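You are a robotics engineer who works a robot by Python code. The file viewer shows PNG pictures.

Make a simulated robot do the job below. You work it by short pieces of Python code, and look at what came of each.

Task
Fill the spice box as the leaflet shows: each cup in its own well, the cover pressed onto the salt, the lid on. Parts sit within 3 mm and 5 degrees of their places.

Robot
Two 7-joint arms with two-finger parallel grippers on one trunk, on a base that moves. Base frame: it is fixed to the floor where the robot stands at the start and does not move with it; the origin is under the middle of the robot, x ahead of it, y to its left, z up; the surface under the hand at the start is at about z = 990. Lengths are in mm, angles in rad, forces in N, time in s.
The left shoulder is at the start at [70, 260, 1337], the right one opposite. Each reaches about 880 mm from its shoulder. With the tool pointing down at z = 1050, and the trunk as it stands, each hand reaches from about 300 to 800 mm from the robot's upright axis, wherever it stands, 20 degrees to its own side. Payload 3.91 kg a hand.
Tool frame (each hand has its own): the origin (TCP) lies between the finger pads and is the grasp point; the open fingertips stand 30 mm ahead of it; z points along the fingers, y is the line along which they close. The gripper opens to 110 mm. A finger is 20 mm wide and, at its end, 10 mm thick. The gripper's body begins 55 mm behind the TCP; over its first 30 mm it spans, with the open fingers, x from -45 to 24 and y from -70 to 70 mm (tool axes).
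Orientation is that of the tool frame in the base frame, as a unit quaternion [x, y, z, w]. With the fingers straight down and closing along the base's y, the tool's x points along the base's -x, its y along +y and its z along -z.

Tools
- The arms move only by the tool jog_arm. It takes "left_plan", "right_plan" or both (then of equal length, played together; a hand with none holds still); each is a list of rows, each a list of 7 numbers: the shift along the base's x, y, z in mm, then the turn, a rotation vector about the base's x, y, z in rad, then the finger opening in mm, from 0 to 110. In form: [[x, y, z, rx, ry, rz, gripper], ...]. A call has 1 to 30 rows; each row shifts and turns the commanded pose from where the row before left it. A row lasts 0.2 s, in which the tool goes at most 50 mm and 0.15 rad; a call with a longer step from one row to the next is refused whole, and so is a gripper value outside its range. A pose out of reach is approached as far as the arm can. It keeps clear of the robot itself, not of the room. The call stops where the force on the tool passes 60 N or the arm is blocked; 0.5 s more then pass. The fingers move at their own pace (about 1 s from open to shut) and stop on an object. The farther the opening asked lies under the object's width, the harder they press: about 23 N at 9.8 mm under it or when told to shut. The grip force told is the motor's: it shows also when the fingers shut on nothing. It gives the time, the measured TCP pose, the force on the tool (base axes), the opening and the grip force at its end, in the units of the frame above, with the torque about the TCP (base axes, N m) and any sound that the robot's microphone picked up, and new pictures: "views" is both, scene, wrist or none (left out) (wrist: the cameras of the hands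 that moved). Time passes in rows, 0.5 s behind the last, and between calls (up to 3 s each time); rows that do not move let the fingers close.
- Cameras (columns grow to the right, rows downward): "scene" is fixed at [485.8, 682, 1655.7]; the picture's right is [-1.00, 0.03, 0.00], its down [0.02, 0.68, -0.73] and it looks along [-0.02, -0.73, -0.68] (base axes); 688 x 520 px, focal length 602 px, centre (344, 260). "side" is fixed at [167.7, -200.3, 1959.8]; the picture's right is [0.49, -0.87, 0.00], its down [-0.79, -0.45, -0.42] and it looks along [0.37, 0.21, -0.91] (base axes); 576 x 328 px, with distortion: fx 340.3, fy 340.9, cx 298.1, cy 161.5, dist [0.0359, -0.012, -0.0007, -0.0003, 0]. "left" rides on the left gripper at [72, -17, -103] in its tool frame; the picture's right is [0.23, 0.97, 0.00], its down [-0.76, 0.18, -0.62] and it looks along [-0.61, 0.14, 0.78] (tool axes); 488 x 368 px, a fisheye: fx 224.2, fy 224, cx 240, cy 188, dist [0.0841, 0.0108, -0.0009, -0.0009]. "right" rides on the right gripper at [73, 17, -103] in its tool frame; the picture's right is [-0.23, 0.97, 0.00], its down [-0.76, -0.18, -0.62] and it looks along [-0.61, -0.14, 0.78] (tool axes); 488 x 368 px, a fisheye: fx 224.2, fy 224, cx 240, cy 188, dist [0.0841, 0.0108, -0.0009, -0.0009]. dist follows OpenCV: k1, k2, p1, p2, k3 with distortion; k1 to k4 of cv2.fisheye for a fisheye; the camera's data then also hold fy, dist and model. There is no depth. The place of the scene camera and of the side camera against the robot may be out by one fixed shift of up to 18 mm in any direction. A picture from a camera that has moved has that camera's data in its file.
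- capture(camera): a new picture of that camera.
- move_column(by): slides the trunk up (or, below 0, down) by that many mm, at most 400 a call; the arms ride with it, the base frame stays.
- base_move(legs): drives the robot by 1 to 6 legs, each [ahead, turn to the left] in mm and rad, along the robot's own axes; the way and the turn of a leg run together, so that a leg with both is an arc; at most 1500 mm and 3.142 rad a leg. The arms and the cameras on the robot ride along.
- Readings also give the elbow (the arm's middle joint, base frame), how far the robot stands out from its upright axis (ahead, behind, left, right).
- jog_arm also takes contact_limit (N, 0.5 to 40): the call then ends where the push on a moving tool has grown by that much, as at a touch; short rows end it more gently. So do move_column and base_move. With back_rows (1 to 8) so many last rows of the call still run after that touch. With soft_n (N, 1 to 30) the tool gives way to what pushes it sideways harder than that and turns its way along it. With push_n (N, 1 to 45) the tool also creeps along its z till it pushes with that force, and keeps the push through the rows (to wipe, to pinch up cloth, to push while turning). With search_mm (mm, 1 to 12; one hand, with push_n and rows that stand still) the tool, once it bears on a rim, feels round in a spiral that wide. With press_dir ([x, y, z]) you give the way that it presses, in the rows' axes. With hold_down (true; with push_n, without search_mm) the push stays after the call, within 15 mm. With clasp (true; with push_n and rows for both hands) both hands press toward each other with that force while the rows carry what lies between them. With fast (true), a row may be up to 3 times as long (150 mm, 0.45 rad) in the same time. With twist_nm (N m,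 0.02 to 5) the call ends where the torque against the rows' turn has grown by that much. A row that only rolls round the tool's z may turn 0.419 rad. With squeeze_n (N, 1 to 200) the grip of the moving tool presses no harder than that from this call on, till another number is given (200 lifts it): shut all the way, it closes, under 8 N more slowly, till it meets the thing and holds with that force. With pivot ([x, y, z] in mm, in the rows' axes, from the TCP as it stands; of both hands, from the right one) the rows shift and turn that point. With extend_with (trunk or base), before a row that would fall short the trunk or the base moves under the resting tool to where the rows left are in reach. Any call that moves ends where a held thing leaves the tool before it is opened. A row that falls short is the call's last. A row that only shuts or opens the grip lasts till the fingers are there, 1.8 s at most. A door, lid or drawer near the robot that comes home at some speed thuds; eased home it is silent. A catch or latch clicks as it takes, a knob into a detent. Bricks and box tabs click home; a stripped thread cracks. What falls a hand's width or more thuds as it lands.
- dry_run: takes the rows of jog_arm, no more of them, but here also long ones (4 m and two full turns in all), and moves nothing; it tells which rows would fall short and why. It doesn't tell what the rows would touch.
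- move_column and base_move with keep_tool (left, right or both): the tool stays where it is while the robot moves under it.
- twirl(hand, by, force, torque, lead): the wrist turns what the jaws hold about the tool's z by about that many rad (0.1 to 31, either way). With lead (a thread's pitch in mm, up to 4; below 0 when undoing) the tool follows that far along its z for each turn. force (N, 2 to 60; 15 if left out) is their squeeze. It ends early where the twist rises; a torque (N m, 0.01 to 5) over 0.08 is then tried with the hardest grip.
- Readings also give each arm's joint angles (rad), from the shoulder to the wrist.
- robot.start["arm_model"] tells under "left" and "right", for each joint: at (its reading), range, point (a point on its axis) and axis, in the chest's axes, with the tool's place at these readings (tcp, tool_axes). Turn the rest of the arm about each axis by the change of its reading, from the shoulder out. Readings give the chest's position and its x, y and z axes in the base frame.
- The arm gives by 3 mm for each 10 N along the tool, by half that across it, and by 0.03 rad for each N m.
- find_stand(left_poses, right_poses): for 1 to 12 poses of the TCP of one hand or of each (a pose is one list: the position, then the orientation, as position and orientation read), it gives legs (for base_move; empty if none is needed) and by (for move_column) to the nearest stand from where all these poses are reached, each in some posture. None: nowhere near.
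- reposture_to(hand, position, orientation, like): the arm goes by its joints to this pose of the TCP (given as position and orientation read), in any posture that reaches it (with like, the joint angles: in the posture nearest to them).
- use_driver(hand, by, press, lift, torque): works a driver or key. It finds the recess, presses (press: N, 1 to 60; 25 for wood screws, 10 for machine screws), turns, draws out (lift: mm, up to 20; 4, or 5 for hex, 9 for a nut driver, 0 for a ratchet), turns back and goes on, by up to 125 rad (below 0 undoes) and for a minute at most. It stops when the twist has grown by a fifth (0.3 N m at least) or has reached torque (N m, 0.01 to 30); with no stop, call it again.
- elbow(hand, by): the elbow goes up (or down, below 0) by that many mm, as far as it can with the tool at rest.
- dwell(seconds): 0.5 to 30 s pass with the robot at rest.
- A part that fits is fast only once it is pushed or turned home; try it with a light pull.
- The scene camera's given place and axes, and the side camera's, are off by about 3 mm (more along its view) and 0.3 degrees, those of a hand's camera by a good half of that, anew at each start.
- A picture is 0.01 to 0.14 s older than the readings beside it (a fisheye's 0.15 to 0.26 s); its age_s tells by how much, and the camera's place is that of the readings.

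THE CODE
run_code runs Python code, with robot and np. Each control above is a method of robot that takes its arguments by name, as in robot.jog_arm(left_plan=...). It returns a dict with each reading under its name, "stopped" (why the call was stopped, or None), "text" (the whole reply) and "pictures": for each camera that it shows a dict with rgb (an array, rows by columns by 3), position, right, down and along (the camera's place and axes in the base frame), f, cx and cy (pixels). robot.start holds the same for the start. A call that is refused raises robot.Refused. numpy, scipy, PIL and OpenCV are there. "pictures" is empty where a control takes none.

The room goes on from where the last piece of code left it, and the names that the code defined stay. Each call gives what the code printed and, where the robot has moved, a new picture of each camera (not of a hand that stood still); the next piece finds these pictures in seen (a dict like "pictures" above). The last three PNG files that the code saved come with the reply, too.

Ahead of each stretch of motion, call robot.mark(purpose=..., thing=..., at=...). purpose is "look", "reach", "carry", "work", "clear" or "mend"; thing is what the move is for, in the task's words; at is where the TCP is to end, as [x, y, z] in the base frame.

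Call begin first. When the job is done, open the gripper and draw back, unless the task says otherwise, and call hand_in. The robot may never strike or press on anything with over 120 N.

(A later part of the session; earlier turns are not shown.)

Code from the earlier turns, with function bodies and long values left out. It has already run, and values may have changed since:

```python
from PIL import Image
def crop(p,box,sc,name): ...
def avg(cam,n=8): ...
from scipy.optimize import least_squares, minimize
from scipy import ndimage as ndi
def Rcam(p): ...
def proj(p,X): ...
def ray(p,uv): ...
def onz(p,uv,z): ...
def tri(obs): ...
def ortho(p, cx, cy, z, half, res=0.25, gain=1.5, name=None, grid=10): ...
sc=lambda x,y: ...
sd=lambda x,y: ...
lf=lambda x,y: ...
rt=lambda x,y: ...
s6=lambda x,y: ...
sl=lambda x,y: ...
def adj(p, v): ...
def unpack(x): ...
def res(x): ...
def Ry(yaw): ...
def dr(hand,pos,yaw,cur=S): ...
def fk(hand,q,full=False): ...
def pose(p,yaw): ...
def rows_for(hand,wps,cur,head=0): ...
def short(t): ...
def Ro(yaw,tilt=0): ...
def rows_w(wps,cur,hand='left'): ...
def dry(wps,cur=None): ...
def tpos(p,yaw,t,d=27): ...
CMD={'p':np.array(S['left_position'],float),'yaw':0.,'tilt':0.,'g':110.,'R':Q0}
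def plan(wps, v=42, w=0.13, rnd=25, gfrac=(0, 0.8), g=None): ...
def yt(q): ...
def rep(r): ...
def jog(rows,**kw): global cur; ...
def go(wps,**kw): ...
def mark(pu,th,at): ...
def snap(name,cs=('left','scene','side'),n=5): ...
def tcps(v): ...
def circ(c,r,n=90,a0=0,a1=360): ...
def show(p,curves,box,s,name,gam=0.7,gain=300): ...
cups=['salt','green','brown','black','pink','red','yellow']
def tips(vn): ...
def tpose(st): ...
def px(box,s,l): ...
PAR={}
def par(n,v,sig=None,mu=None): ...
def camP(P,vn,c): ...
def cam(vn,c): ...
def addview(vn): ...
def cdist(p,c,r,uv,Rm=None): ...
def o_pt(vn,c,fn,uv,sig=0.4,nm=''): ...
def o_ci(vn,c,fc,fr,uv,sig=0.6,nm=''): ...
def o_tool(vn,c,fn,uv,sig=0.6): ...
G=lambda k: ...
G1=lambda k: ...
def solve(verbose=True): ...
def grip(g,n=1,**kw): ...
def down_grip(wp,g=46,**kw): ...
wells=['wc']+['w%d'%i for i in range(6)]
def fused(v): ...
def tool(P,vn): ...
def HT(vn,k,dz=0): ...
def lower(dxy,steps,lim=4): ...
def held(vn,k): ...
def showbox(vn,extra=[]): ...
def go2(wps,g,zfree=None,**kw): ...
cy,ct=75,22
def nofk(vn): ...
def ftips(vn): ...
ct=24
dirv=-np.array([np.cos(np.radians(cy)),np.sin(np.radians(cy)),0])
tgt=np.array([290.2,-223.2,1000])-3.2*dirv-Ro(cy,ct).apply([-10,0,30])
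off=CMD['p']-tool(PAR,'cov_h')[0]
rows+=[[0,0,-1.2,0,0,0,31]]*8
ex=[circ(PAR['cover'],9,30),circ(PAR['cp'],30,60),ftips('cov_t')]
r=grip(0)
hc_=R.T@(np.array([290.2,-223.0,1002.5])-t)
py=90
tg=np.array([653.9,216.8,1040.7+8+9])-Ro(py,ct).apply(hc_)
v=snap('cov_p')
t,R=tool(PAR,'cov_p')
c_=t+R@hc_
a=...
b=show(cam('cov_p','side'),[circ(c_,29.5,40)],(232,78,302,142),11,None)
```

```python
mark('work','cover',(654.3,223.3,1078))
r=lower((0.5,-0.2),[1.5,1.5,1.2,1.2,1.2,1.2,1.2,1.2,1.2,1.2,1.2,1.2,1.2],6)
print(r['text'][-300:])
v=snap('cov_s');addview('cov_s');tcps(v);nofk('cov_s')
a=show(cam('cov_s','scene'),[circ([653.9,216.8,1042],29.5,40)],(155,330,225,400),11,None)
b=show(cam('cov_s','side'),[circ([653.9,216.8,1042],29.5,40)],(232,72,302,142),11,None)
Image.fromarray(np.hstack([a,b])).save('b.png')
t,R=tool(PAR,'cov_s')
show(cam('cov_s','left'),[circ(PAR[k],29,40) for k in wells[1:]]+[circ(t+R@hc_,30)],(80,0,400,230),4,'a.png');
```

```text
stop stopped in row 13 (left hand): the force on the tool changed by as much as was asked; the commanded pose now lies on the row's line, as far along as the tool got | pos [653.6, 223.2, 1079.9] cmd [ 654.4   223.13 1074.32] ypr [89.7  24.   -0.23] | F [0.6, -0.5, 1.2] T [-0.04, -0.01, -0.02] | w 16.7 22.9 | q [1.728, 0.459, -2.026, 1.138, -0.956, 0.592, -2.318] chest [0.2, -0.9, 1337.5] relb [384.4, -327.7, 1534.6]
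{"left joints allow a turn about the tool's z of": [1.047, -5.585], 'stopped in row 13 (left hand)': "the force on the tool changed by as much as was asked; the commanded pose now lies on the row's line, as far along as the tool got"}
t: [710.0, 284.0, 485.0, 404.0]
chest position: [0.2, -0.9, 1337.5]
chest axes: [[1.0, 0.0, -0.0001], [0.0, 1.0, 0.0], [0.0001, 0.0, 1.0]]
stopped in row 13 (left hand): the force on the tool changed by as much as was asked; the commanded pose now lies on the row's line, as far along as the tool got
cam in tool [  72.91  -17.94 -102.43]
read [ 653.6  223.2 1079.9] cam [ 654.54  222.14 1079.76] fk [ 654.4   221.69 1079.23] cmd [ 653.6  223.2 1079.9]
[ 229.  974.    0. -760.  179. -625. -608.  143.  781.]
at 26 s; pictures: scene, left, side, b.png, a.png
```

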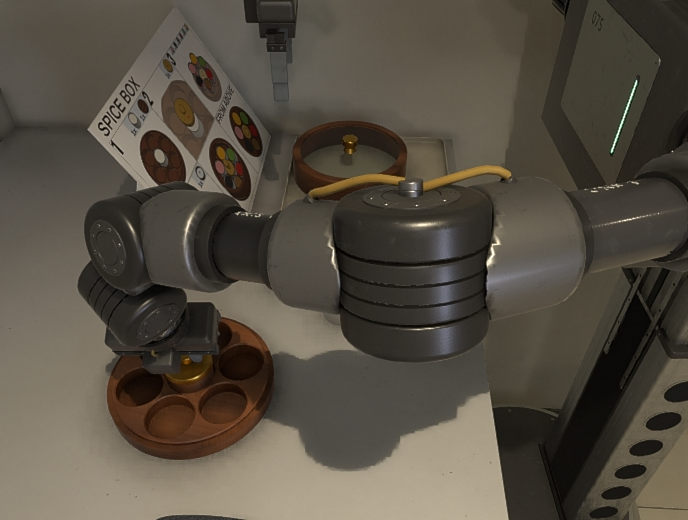

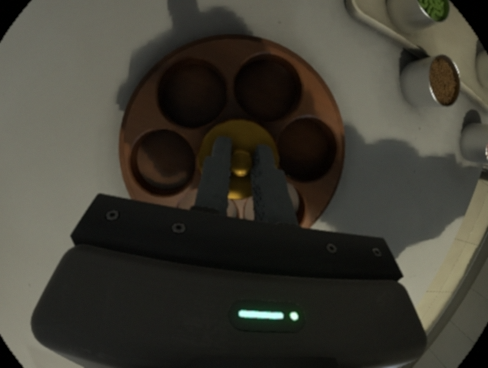

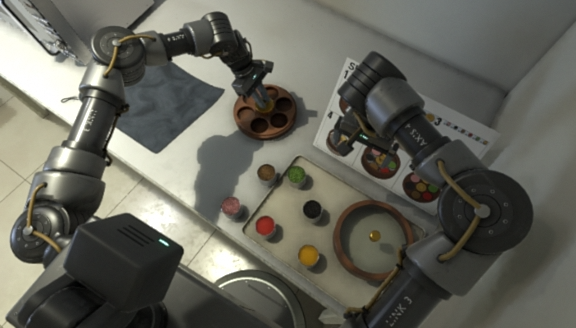

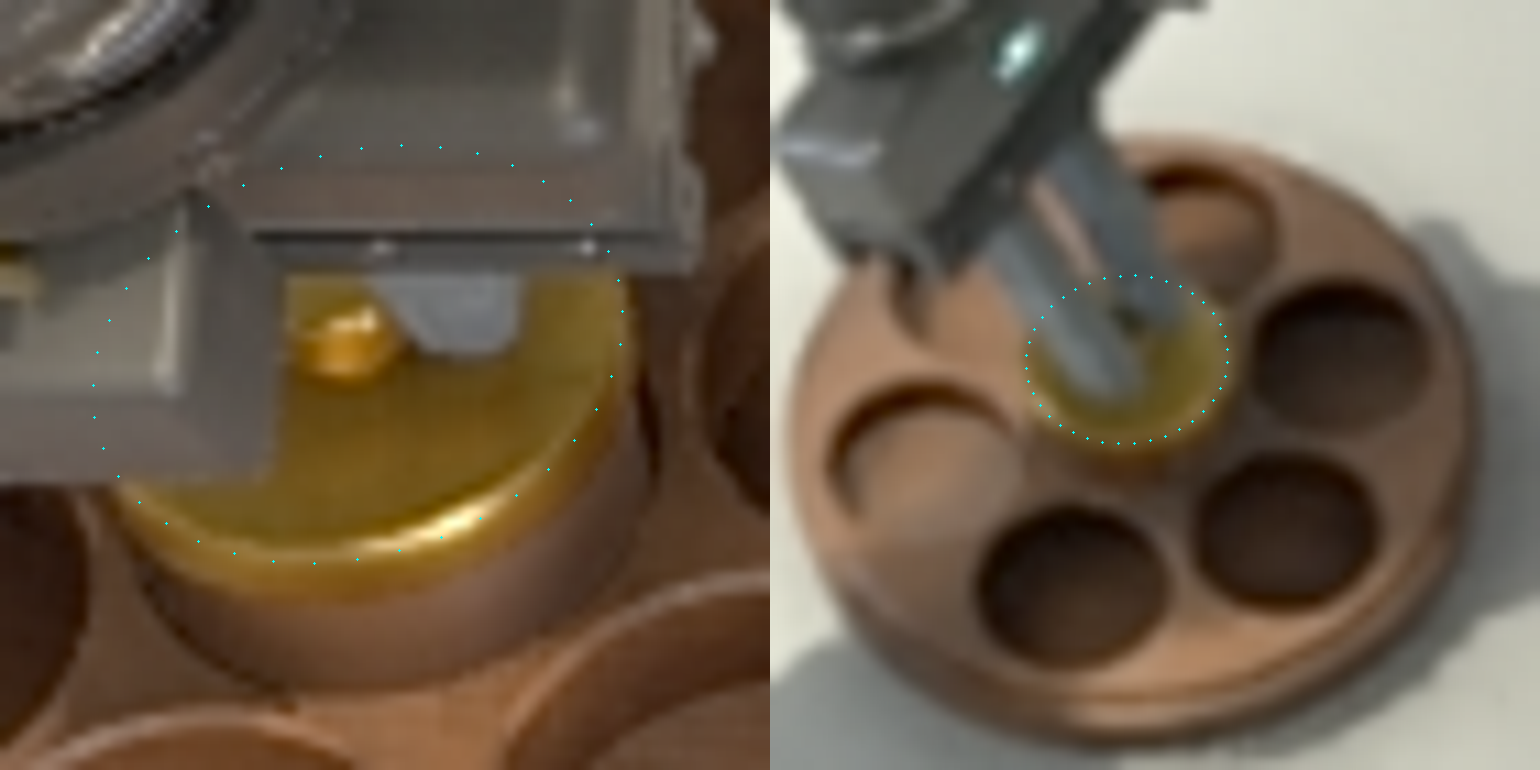

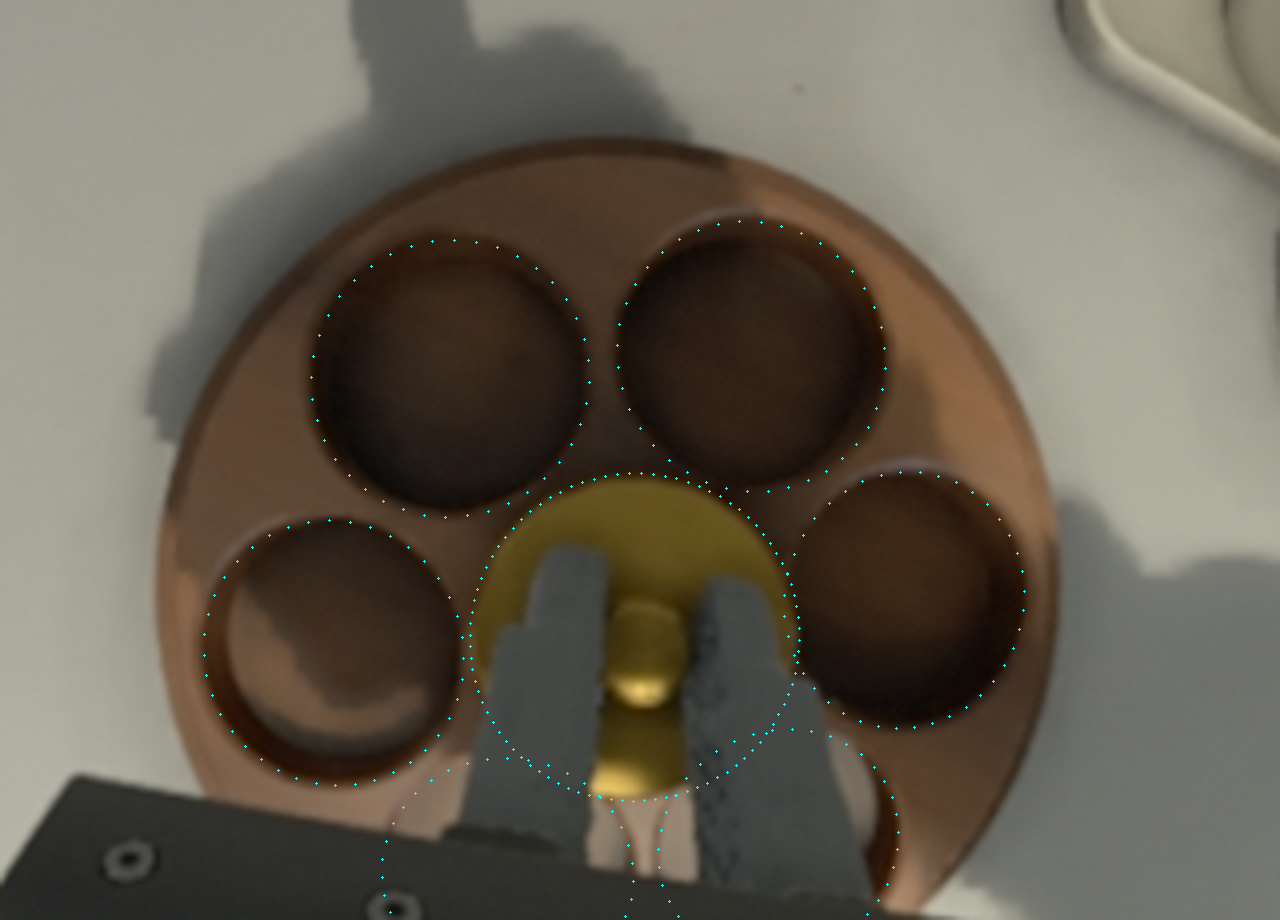

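```python
CMD['p']=np.array([654.4,223.1,1079.0])
mark('work','cover',(654.3,223.1,1077))
r=jog([[0,0,0,0,0,0,0]]*9,push_n=25,press_dir=[0,-0.12,-0.993])
print(r['text'][-500:])
v=snap('cov_q');addview('cov_q');tcps(v);nofk('cov_q')
a=show(cam('cov_s','scene'),[circ([653.9,216.8,1042],29.5,40)],(155,330,225,400),11,None)
b=show(cam('cov_q','scene'),[circ([653.9,216.8,1042],29.5,40)],(155,330,225,400),11,None)
Image.fromarray(np.hstack([a,b])).save('b.png')
t,R=tool(PAR,'cov_q')
show(cam('cov_q','left'),[circ(PAR[k],29,40) for k in wells[1:]]+[circ(t+R@hc_,30)],(80,0,400,230),4,'a.png');
```

```text
stop None | pos [654.6, 222.7, 1077.9] cmd [ 654.4  223.1 1079. ] ypr [89.63 24.32 -0.58] | F [-0.6, 3.4, 25.8] T [-0.03, 0.01, 0.02] | w 16.7 23.1 | q [1.719, 0.457, -2.026, 1.126, -0.948, 0.595, -2.321] chest [-2.7, -0.5, 1337.4] relb [384.4, -327.7, 1534.6]
{'left_mean force': [0.14, 3.26, 19.4], 'right_mean force': [0.07, -0.08, 0.11], "left joints allow a turn about the tool's z of": [1.047, -5.585], 'heard': 'snap'}
torque: [-0.02, 0.03, 0.0]
right_gripper_width: 110.1
right_grip_force: 0.1
right_joint angles: [2.152, 0.269, -1.864, 1.559, -1.457, 0.56, 2.808]
right_elbow: [384.4, -327.7, 1534.6]
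left joints allow a turn about the tool's z of: [1.047, -5.585]
trunk travel left (down, up): [-848.0, 92.0]
robot x, y, heading: [5.1, 0.9, -0.002]
stands out: [709.0, 284.0, 484.0, 405.0]
chest position: [-2.7, -0.5, 1337.4]
chest axes: [[1.0, 0.0, 0.0026], [0.0, 1.0, 0.0002], [-0.0026, -0.0002, 1.0]]
heard: snap
cam in tool [  71.05  -15.99 -103.15]
read [ 654.6  222.7 1077.9] cam [ 653.59  223.63 1077.64] fk [ 653.34  222.19 1075.58] cmd [ 654.4  223.1 1079. ]
[ 229.  974.   -1. -762.  178. -623. -606.  144.  782.]
at 28 s; pictures: scene, right, side, b.png, a.png
```

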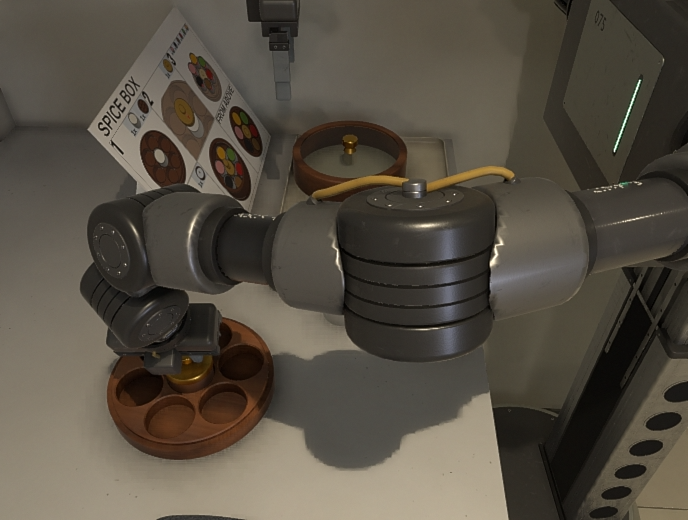

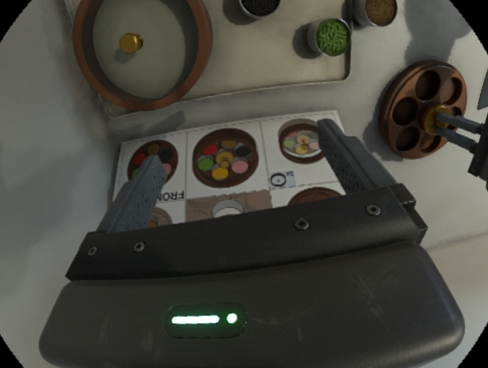

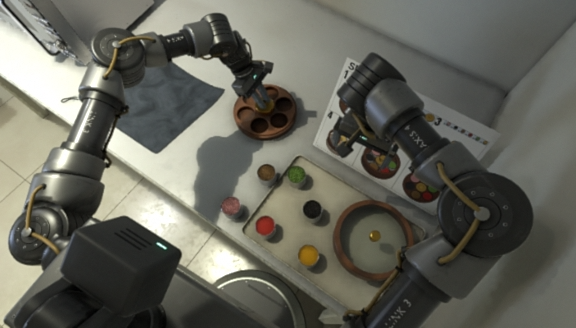

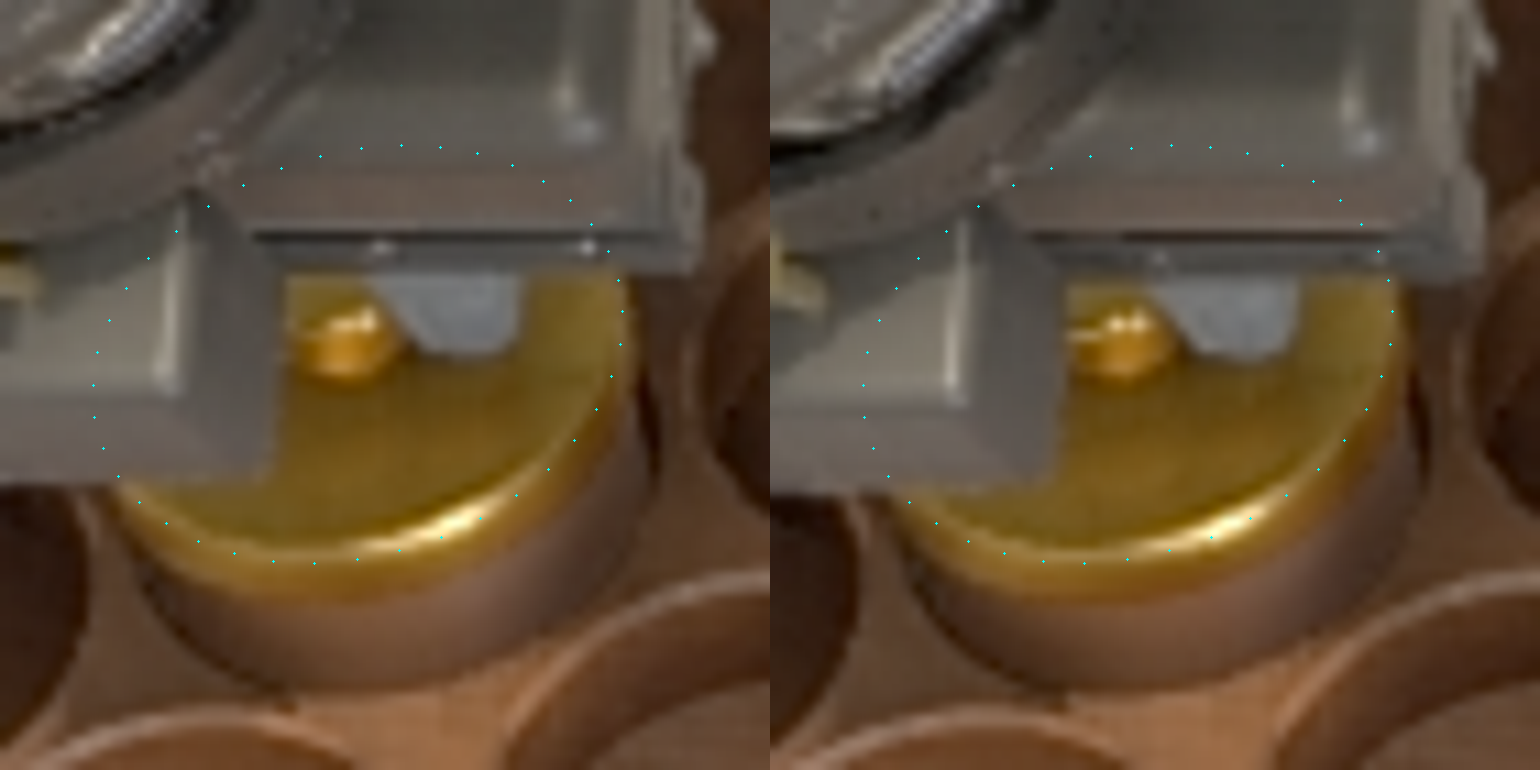

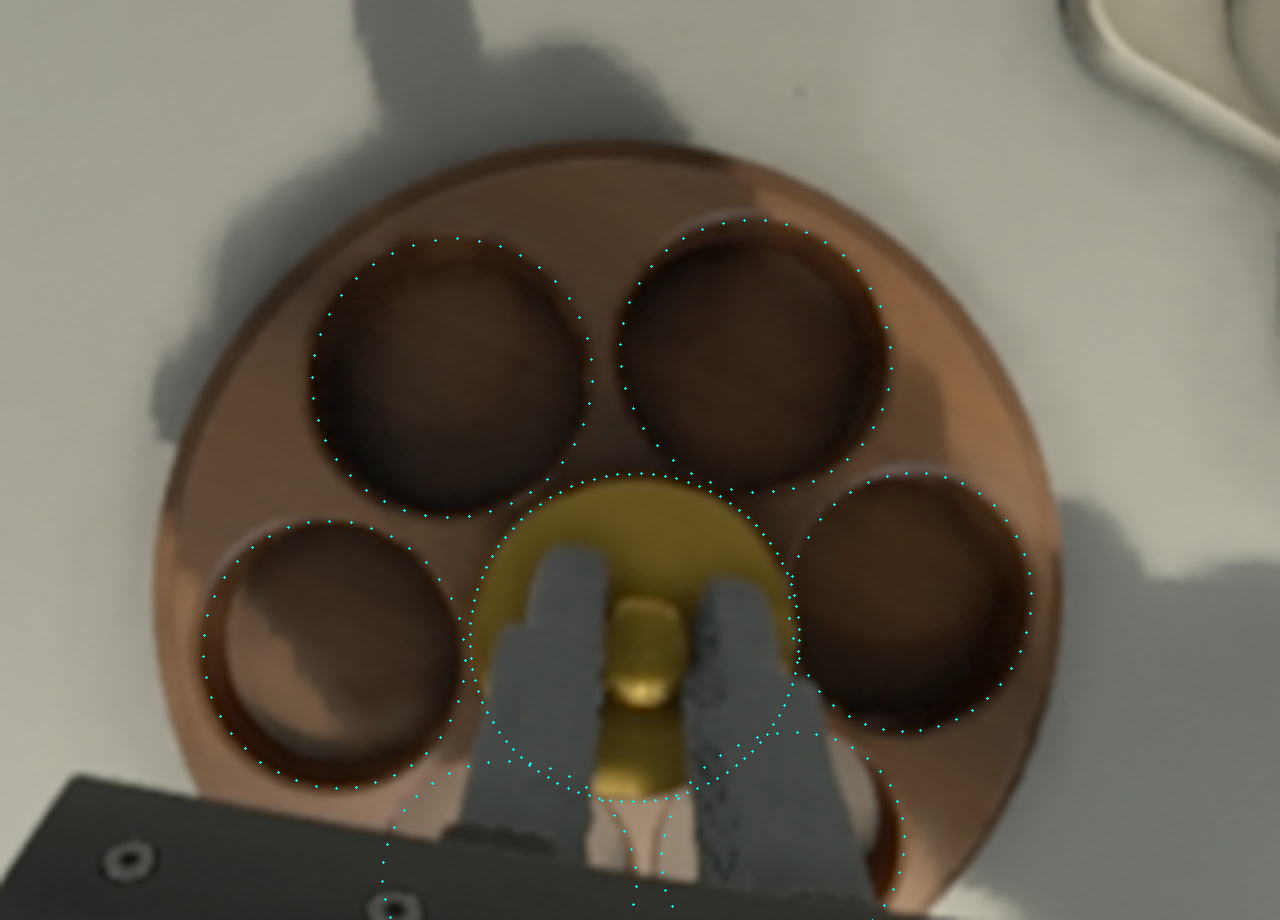

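```python
cur=robot.dwell(seconds=0.5);rep(cur)
```

```text
stop None | pos [654.6, 222.6, 1077.9] cmd [ 654.4  223.1 1079. ] ypr [89.63 24.32 -0.58] | F [-0.2, 3.9, 24.9] T [-0.02, -0.02, 0.01] | w 16.7 23.2 | q [1.719, 0.457, -2.026, 1.126, -0.948, 0.595, -2.321] chest [-2.8, -0.6, 1337.4] relb [384.4, -327.7, 1534.6]
{'left_mean force': [-0.12, 4.18, 24.76], 'right_mean force': [-0.15, -0.31, 0.4]}
at 29 s; pictures: scene, side
```

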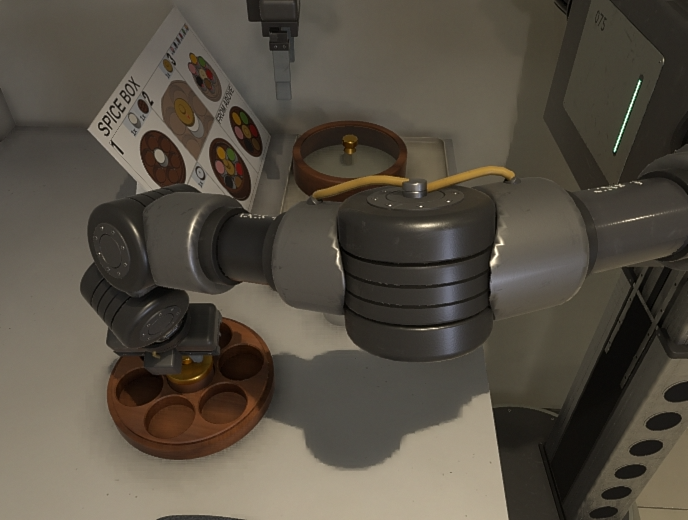

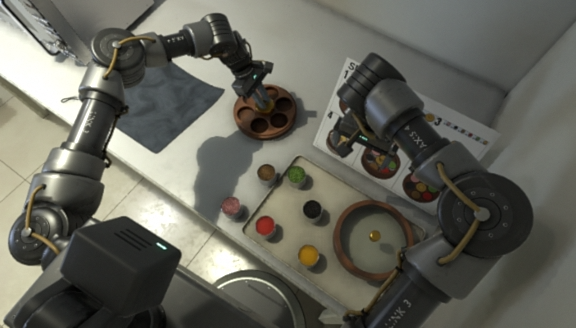

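```python
mark('work','cover',(654.3,223.1,1081))
r=jog([[0,.35,3,0,0,0,0]]*3+[[0,.2,1.5,0,0,0,0]]+[[0,0,0,0,0,0,0]]*5)
v=snap('cov_u');addview('cov_u');tcps(v);nofk('cov_u')
a=show(cam('cov_q','scene'),[circ([653.9,216.8,1042],29.5,40)],(155,330,225,400),11,None)
b=show(cam('cov_u','scene'),[circ([653.9,216.8,1042],29.5,40)],(155,330,225,400),11,None)
Image.fromarray(np.hstack([a,b])).save('b.png')
```

```text
stop None | pos [654.9, 222.6, 1078.0] cmd [ 654.4   224.35 1089.5 ] ypr [89.72 24.24 -0.14] | F [0.0, 0.7, 6.1] T [-0.07, -0.07, -0.01] | w 16.7 23.6 | q [1.723, 0.459, -2.026, 1.134, -0.953, 0.593, -2.318] chest [-0.6, -0.5, 1337.9] relb [385.6, -330.0, 1534.9]
{'left_mean force': [-0.14, 0.03, 5.81], 'right_mean force': [-0.06, -0.05, -0.02], "left joints allow a turn about the tool's z of": [1.047, -5.585]}
cam in tool [  71.99  -16.37 -102.55]
read [ 654.9  222.6 1078. ] cam [ 654.27  222.43 1077.58] fk [ 653.77  222.42 1077.31] cmd [ 654.4   224.35 1089.5 ]
[ 227.  974.    0. -761.  177. -624. -607.  141.  782.]
at 31 s; pictures: scene, side, b.png
```

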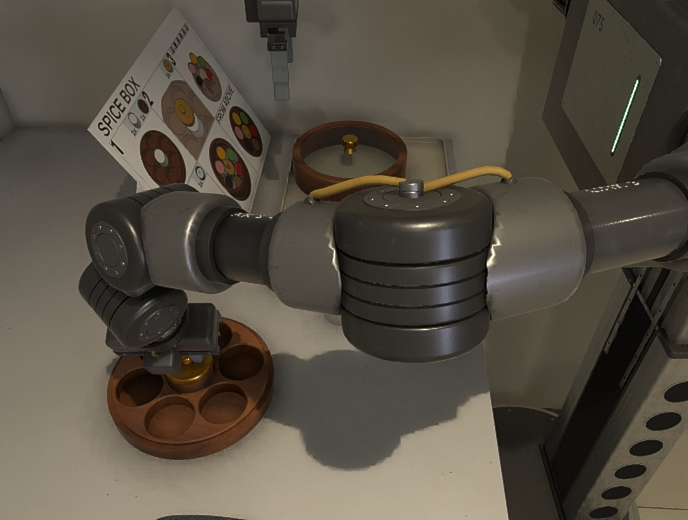

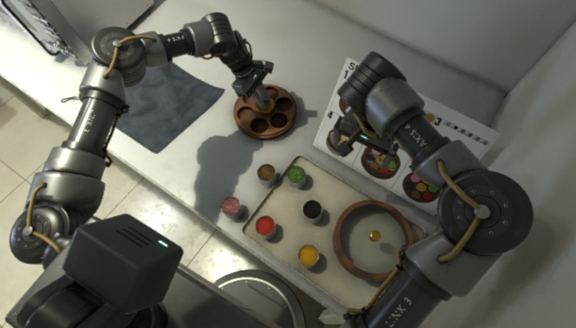

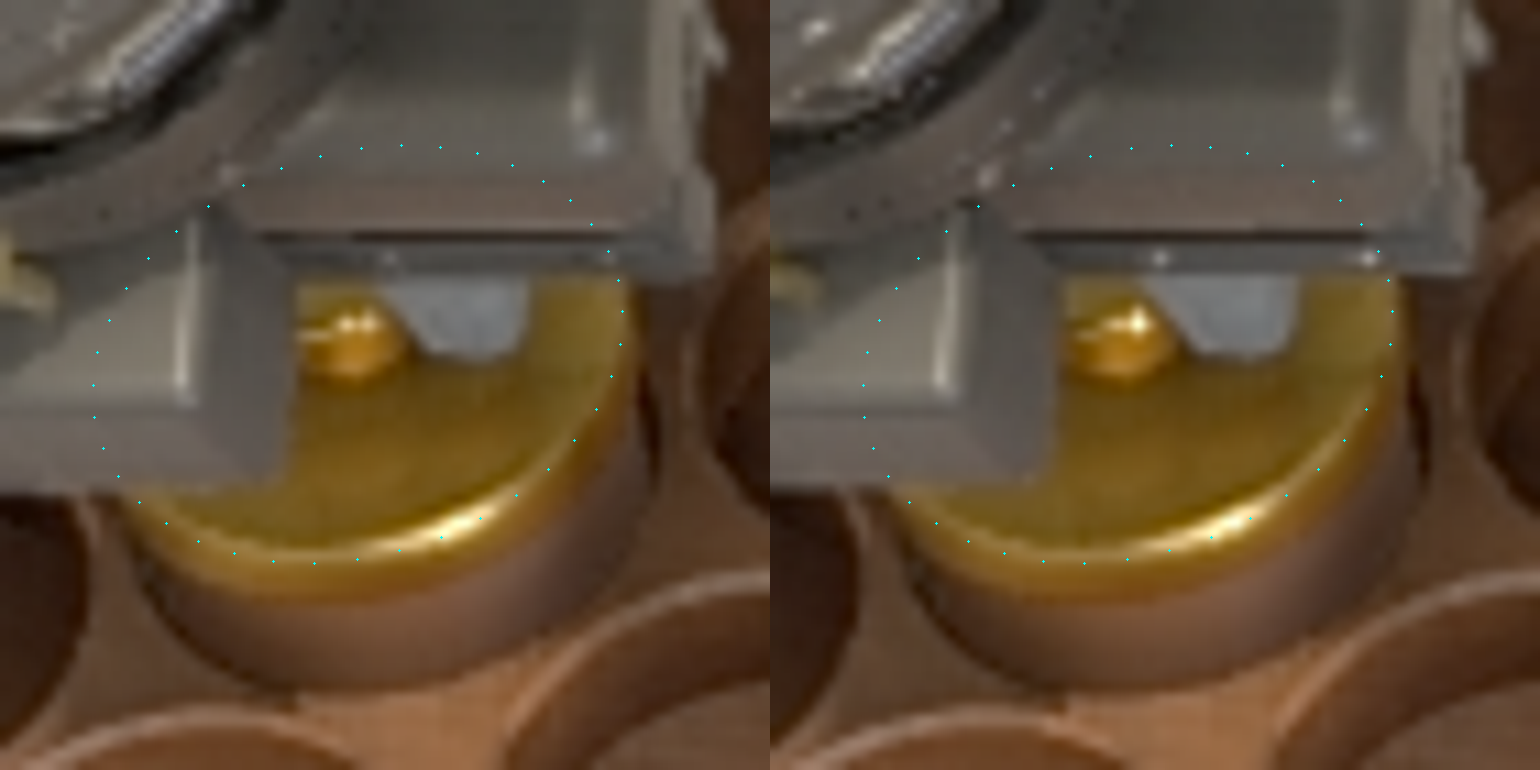

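```python
r=jog([[0,0,3,0,0,0,0],[0,0,2.8,0,0,0,0]]+[[0,0,0,0,0,0,0]]*5)
print(r['right_joint angles'],r['right_force'],r['stands out'])
v=snap('cov_u');tcps(v);nofk('cov_u')
a=show(cam('cov_q','scene'),[circ([653.9,216.8,1042],29.5,40)],(155,330,225,400),11,None)
b=show(cam('cov_u','scene'),[circ([653.9,216.8,1042],29.5,40)],(155,330,225,400),11,None)
Image.fromarray(np.hstack([a,b])).save('b.png')
```

```text
stop None | pos [654.1, 222.0, 1080.7] cmd [ 654.4   224.35 1095.3 ] ypr [89.86 23.99  0.14] | F [0.1, -0.8, -0.5] T [0.0, -0.03, -0.01] | w 16.5 22.6 | q [1.731, 0.457, -2.026, 1.136, -0.96, 0.599, -2.316] chest [0.5, 0.0, 1337.0] relb [385.6, -330.0, 1534.9]
{'left_mean force': [-0.2, -0.05, -1.41], 'right_mean force': [0.14, 0.11, -0.1], "left joints allow a turn about the tool's z of": [1.047, -5.585]}
[2.154, 0.269, -1.864, 1.557, -1.459, 0.56, 2.808] [0.4, 0.3, -0.6] [710.0, 284.0, 485.0, 404.0]
cam in tool [  72.48  -16.11 -102.52]
read [ 654.1  222.  1080.7] cam [ 653.21  221.37 1080.46] fk [ 654.34  221.78 1080.72] cmd [ 654.4   224.35 1095.3 ]
[ 228.  974.    2. -762.  180. -622. -606.  140.  783.]
at 32 s; pictures: scene, side, b.png
```

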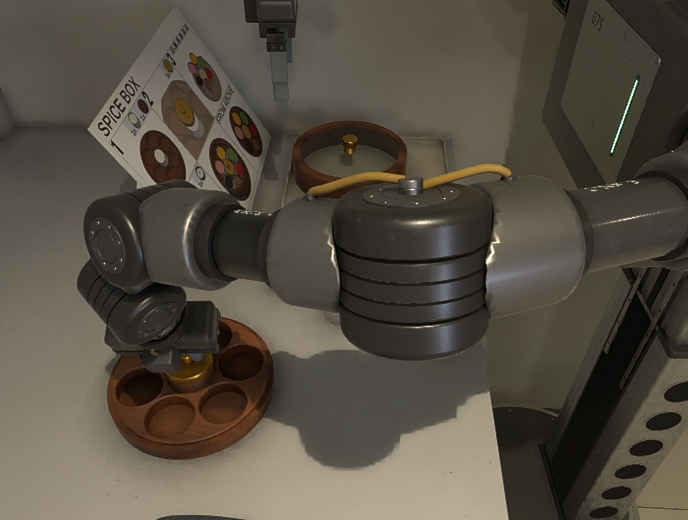

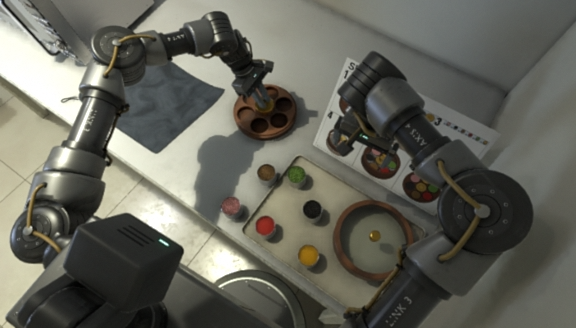

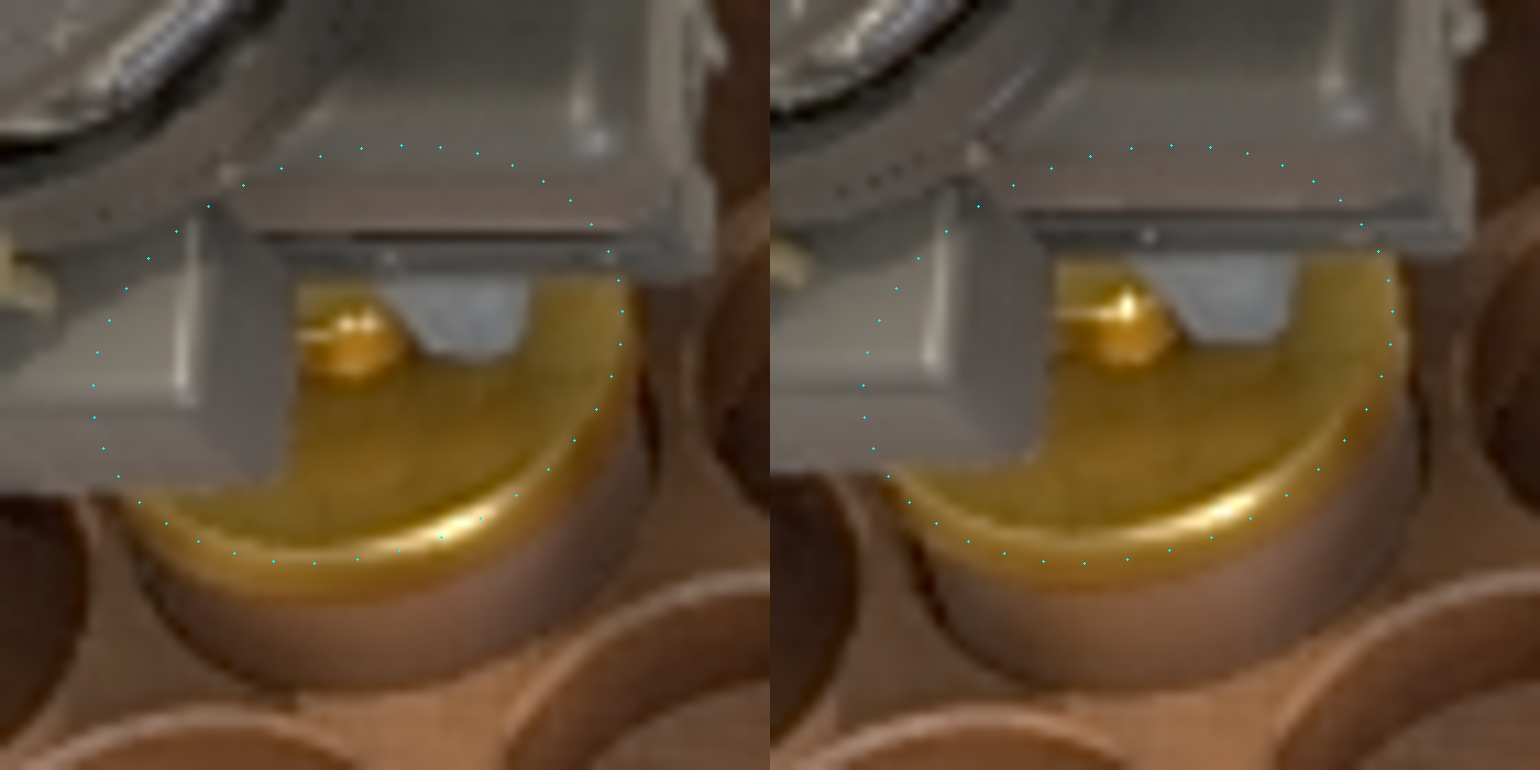

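```python
CMD['p']=np.array([654.4,222.6,1081.0])
mark('clear','cover',(654.4,222.6,1078))
jog([[0,0,-1.8,0,0,0,0],[0,0,-1.6,0,0,0,0],[0,0,0,0,0,0,0],[0,0,0,0,0,0,32]])
def reach_cup(k,yaw,xoff=0,via=[],g=72,zfree=None,ztop=1100):
    c=PAR[k];d=-np.array([np.cos(np.radians(yaw)),np.sin(np.radians(yaw)),0])
    tg=c-xoff*d+[0.4,0.3,15.3]
    p=CMD['p']
    wp=[(p[0],p[1],max(ztop,p[2]+30),CMD['yaw'],CMD['tilt'])]+via+[(tg[0],tg[1],ztop,yaw,0),(*tg,yaw,0)]
    mark('reach',k+' cup',tg)
    go2(wp,g,zfree=zfree,rnd=[15]+[50]*len(via)+[20])
reach_cup('green',95,zfree=1079,ztop=1104)
v=snap('green_o');addview('green_o');tcps(v)
show(cam('green_o','left'),[circ(PAR[k],27.2) for k in cups[1:]],(100,0,420,240),4,'a.png');
```

```text
stop None | pos [653.2, 223.2, 1077.9] cmd [ 654.4  222.6 1077.6] ypr [89.91 24.   -0.02] | F [-0.3, -0.4, 0.7] T [-0.02, -0.05, -0.01] | w 32.5 0.4 | q [1.726, 0.459, -2.026, 1.136, -0.956, 0.595, -2.318] chest [0.4, -0.1, 1337.0] relb [384.8, -334.5, 1534.5]
{'left_mean force': [0.04, -0.09, 0.42], 'right_mean force': [-0.15, -0.02, 0.18], "left joints allow a turn about the tool's z of": [1.047, -5.585]}
stop None | pos [494.6, 6.5, 1050.7] cmd [ 495.86    7.93 1050.05] ypr [94.78 -0.16 -0.01] | F [0.3, -0.2, 0.1] T [0.0, 0.06, -0.01] | w 72.6 0.0 | q [1.773, -0.024, -1.976, 1.599, -1.159, 0.192, -1.435] chest [0.4, -0.1, 1336.5] relb [384.8, -334.5, 1534.5]
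{"left joints allow a turn about the tool's z of": [1.745, -4.538]}
cam in tool [  71.11  -17.42 -101.7 ]
read [ 494.6    6.5 1050.7] cam [ 494.94    7.42 1049.4 ] fk [ 494.44    8.1  1048.4 ] cmd [ 495.86    7.93 1050.05]
[ 228.  974.   -1. -762.  178. -623. -607.  142.  782.]
at 36 s; pictures: scene, left, side, a.png
```

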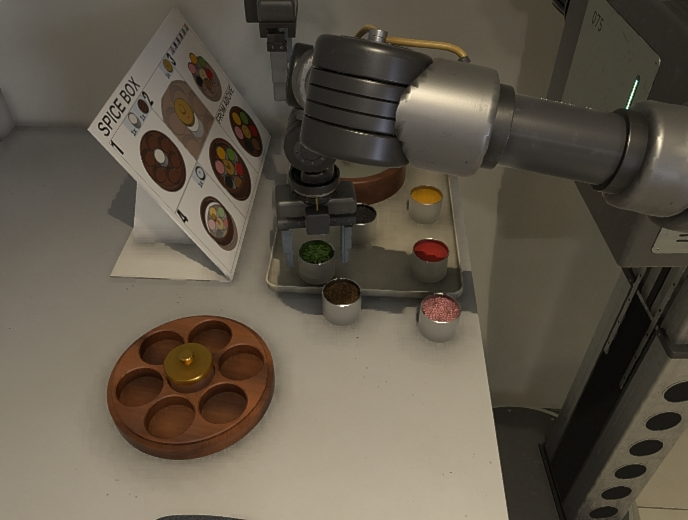

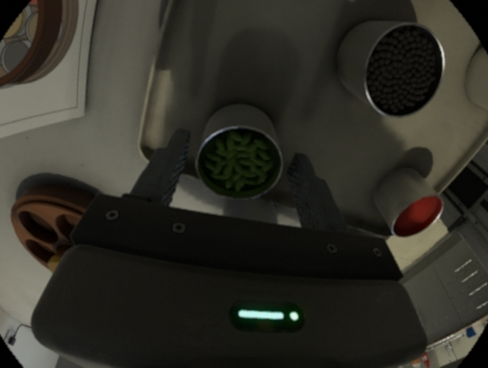

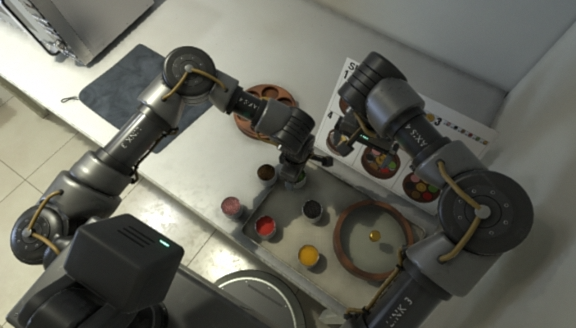

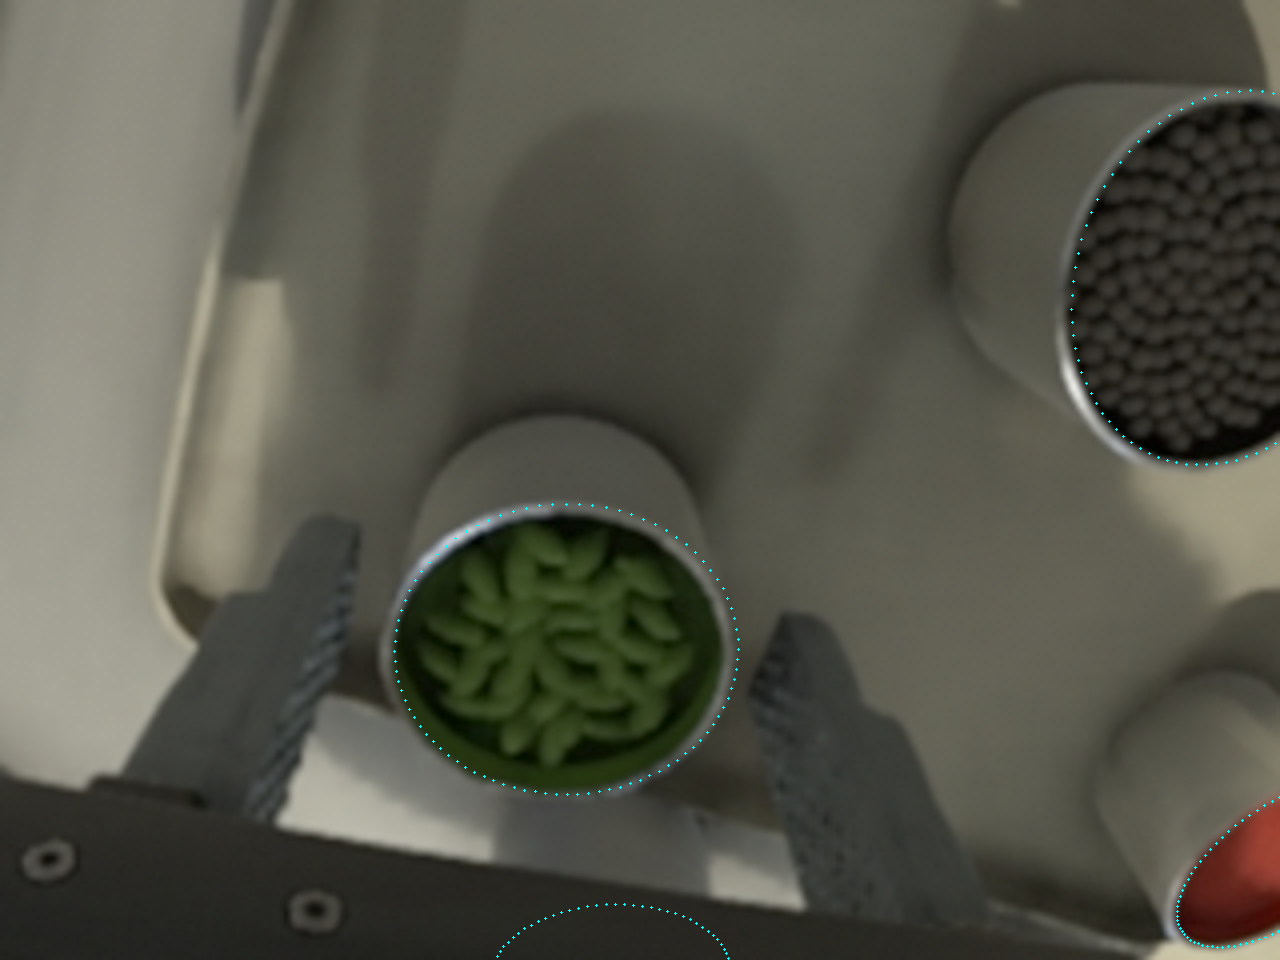

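```python
nofk('green_o')
def samp(p,uv,ch=None):
    im=p['f32'].mean(2) if ch is None else ch
    return ndi.map_coordinates(im,[uv[...,1],uv[...,0]],order=3,mode='nearest')
def fit_held(vn,x0=0,z=15.3):
    # bright rim of the held cup, in the tool frame
    C=cam(vn,'left');t,R=tool(PAR,vn);ch=np.sqrt(C['f32'][...,2]+3)
    sp=ndi.spline_filter(ch)
    def s(c,r):
        uv=proj(C,t+circ(c,r,72)@R.T);return ndi.map_coordinates(sp,[uv[:,1],uv[:,0]],order=3,prefilter=False)
    def f(x): c=[x[0],x[1],z];r=x[2];return -np.mean(np.tanh((2*s(c,r)-s(c,r-1.5)-s(c,r+1.5))/3))
    best=min(([dx,dy,27.4] for dx in np.arange(x0-4,x0+4.1,1) for dy in(-1,0,1)),key=f)
    o=minimize(f,best,method='Nelder-Mead',options=dict(initial_simplex=np.array(best)+np.vstack([np.zeros(3),.4*np.eye(3)])))
    print('held',o.x,round(o.fun,2));return np.array([o.x[0],o.x[1],z])
def fit_box(vn,dbg=False):
    # outline of the box against the counter -> where the box seems to be from this view
    C=cam(vn,'left');t,R=tool(PAR,vn);im=C['f32']
    ch=im[...,2]*1.0
    c0=np.r_[PAR['wc'][:2],1010.];a=np.radians(np.arange(0,360,3));rr=np.arange(99,114,.2)
    X=c0+rr[None,:,None]*np.stack([np.cos(a),np.sin(a),0*a],1)[:,None];uv=proj(C,X)
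    pr=samp(C,uv,ch);rd=samp(C,uv,im[...,0]);pp=[]
    for i in range(len(a)):
        u=uv[i];
        if u[:,1].min()<2 or (u[:,1]>185+(u[:,0]-100)*.14).any():continue
        lo,hi=pr[i,:12].mean(),pr[i,-10:].mean()
        if hi<1.6*lo or rd[i,:12].mean()<1.4*lo or rd[i,-10:].mean()>1.3*hi or hi<45:continue
        gd=ndi.gaussian_filter1d(pr[i],3,order=1);j=np.argmax(gd);pp.append(X[i,j,:2])
    pp=np.array(pp)
    o=least_squares(lambda x:np.linalg.norm(pp-x[:2],axis=1)-x[2],[*c0[:2],106],loss='soft_l1',f_scale=.3)
    print(vn,'box seen off by',o.x[:2]-c0[:2],'R',round(o.x[2],2),'n',len(pp),'rms',round(np.std(o.fun),2));return o.x
for vn in('salt_p','salt_s','cov_p','cov_s'): fit_box(vn)
fit_held('salt_g');fit_held('salt_p')
def carry_cup(k,w,yaw,x0=0,via=[],tilt=0):
    global hh
    r=grip(46);assert 53<r['left_gripper_width']<58
    snap(k+'_g',('left',));addview(k+'_g');nofk(k+'_g')
    hh=fit_held(k+'_g',x0)
    tg=np.r_[PAR[w][:2]-Ro(yaw).apply([hh[0],0,0])[:2]+OFF,1080.5];p=CMD['p']
    mark('carry',k+' cup',tg-[0,0,24.5])
    go([(p[0],p[1],1120,CMD['yaw'],0)]+via+[(tg[0],tg[1],1120,yaw,0),(*tg,yaw,0)],rnd=[20]+[50]*len(via)+[14])
    check_cup(k,w,x0)
def check_cup(k,w,x0):
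    global hh,corr
    vn=k+'_p';v=snap(vn);addview(vn);tcps(v);nofk(vn)
    hh=fit_held(vn,x0);b=fit_box(vn)
    PAR['v_'+vn][:2]-=b[:2]-PAR['wc'][:2]-BOFF
    t,R=tool(PAR,vn);bot=t+R@(hh+[0,0,41]);corr=PAR[w][:2]-bot[:2];print('tool',t,'corr',corr)
    ex=[circ(t+R@hh,27.3),circ(bot,27.8,30)]
    show(cam(vn,'left'),[circ(PAR[q],29,40) for q in wells[1:]]+ex,(40,0,440,240),3.2,'a.png');
    show(cam(vn,'scene'),[circ(PAR[q],29,40) for q in wells[1:]]+ex,(95,280,290,470),5,'b.png');
OFF=np.array([.7,.4]);BOFF=np.zeros(2)
carry_cup('green','w4',98)
```

```text
salt_p box seen off by [0.63 0.3 ] R 106.05 n 53 rms 0.41
salt_s box seen off by [0.31 0.21] R 105.52 n 44 rms 0.11
cov_p box seen off by [ 0.38 -0.76] R 105.89 n 57 rms 0.16
cov_s box seen off by [ 0.15 -0.67] R 106.05 n 59 rms 0.21
held [-0.1  -0.24 26.8 ] -0.45
held [-0.56  0.01 27.17] -0.63
stop None | pos [494.3, 5.9, 1048.3] cmd [ 495.86    7.93 1050.05] ypr [94.78 -0.16 -0.01] | F [0.4, -1.1, 0.7] T [-0.02, -0.01, 0.0] | w 55.3 20.2 | q [1.773, -0.026, -1.976, 1.595, -1.157, 0.192, -1.436] chest [0.3, -0.3, 1336.5] relb [384.8, -334.5, 1534.5]
{'left_mean force': [0.07, 0.16, 0.44], 'right_mean force': [0.15, -0.27, 0.02], "left joints allow a turn about the tool's z of": [1.745, -4.538]}
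cam in tool [  71.03  -17.73 -104.4 ]
held [-2.19 -0.44 27.61] -0.82
stop None | pos [701.0, 171.2, 1080.8] cmd [ 700.95  170.81 1080.5 ] ypr [97.87  0.01 -0.16] | F [0.9, -1.0, -1.1] T [0.0, 0.01, 0.02] | w 55.4 20.2 | q [1.73, -0.075, -2.475, 0.602, -1.089, 0.824, -2.189] chest [0.6, -0.2, 1336.5] relb [384.8, -334.5, 1534.5]
{"left joints allow a turn about the tool's z of": [0.873, -5.411]}
cam in tool [  73.65  -17.37 -101.54]
read [ 701.   171.2 1080.8] cam [ 701.6   169.62 1079.34] fk [ 701.21  170.75 1079.78] cmd [ 700.95  170.81 1080.5 ]
[ 228.  974.   -1. -761.  178. -624. -607.  144.  781.]
held [-2.33  0.35 27.67] -0.84
green_p box seen off by [2.48 0.23] R 107.46 n 36 rms 1.74
tool [ 698.76  170.34 1080.22] corr [ 1.7  -0.03]
at 40 s; pictures: scene, left, side, a.png, b.png
```

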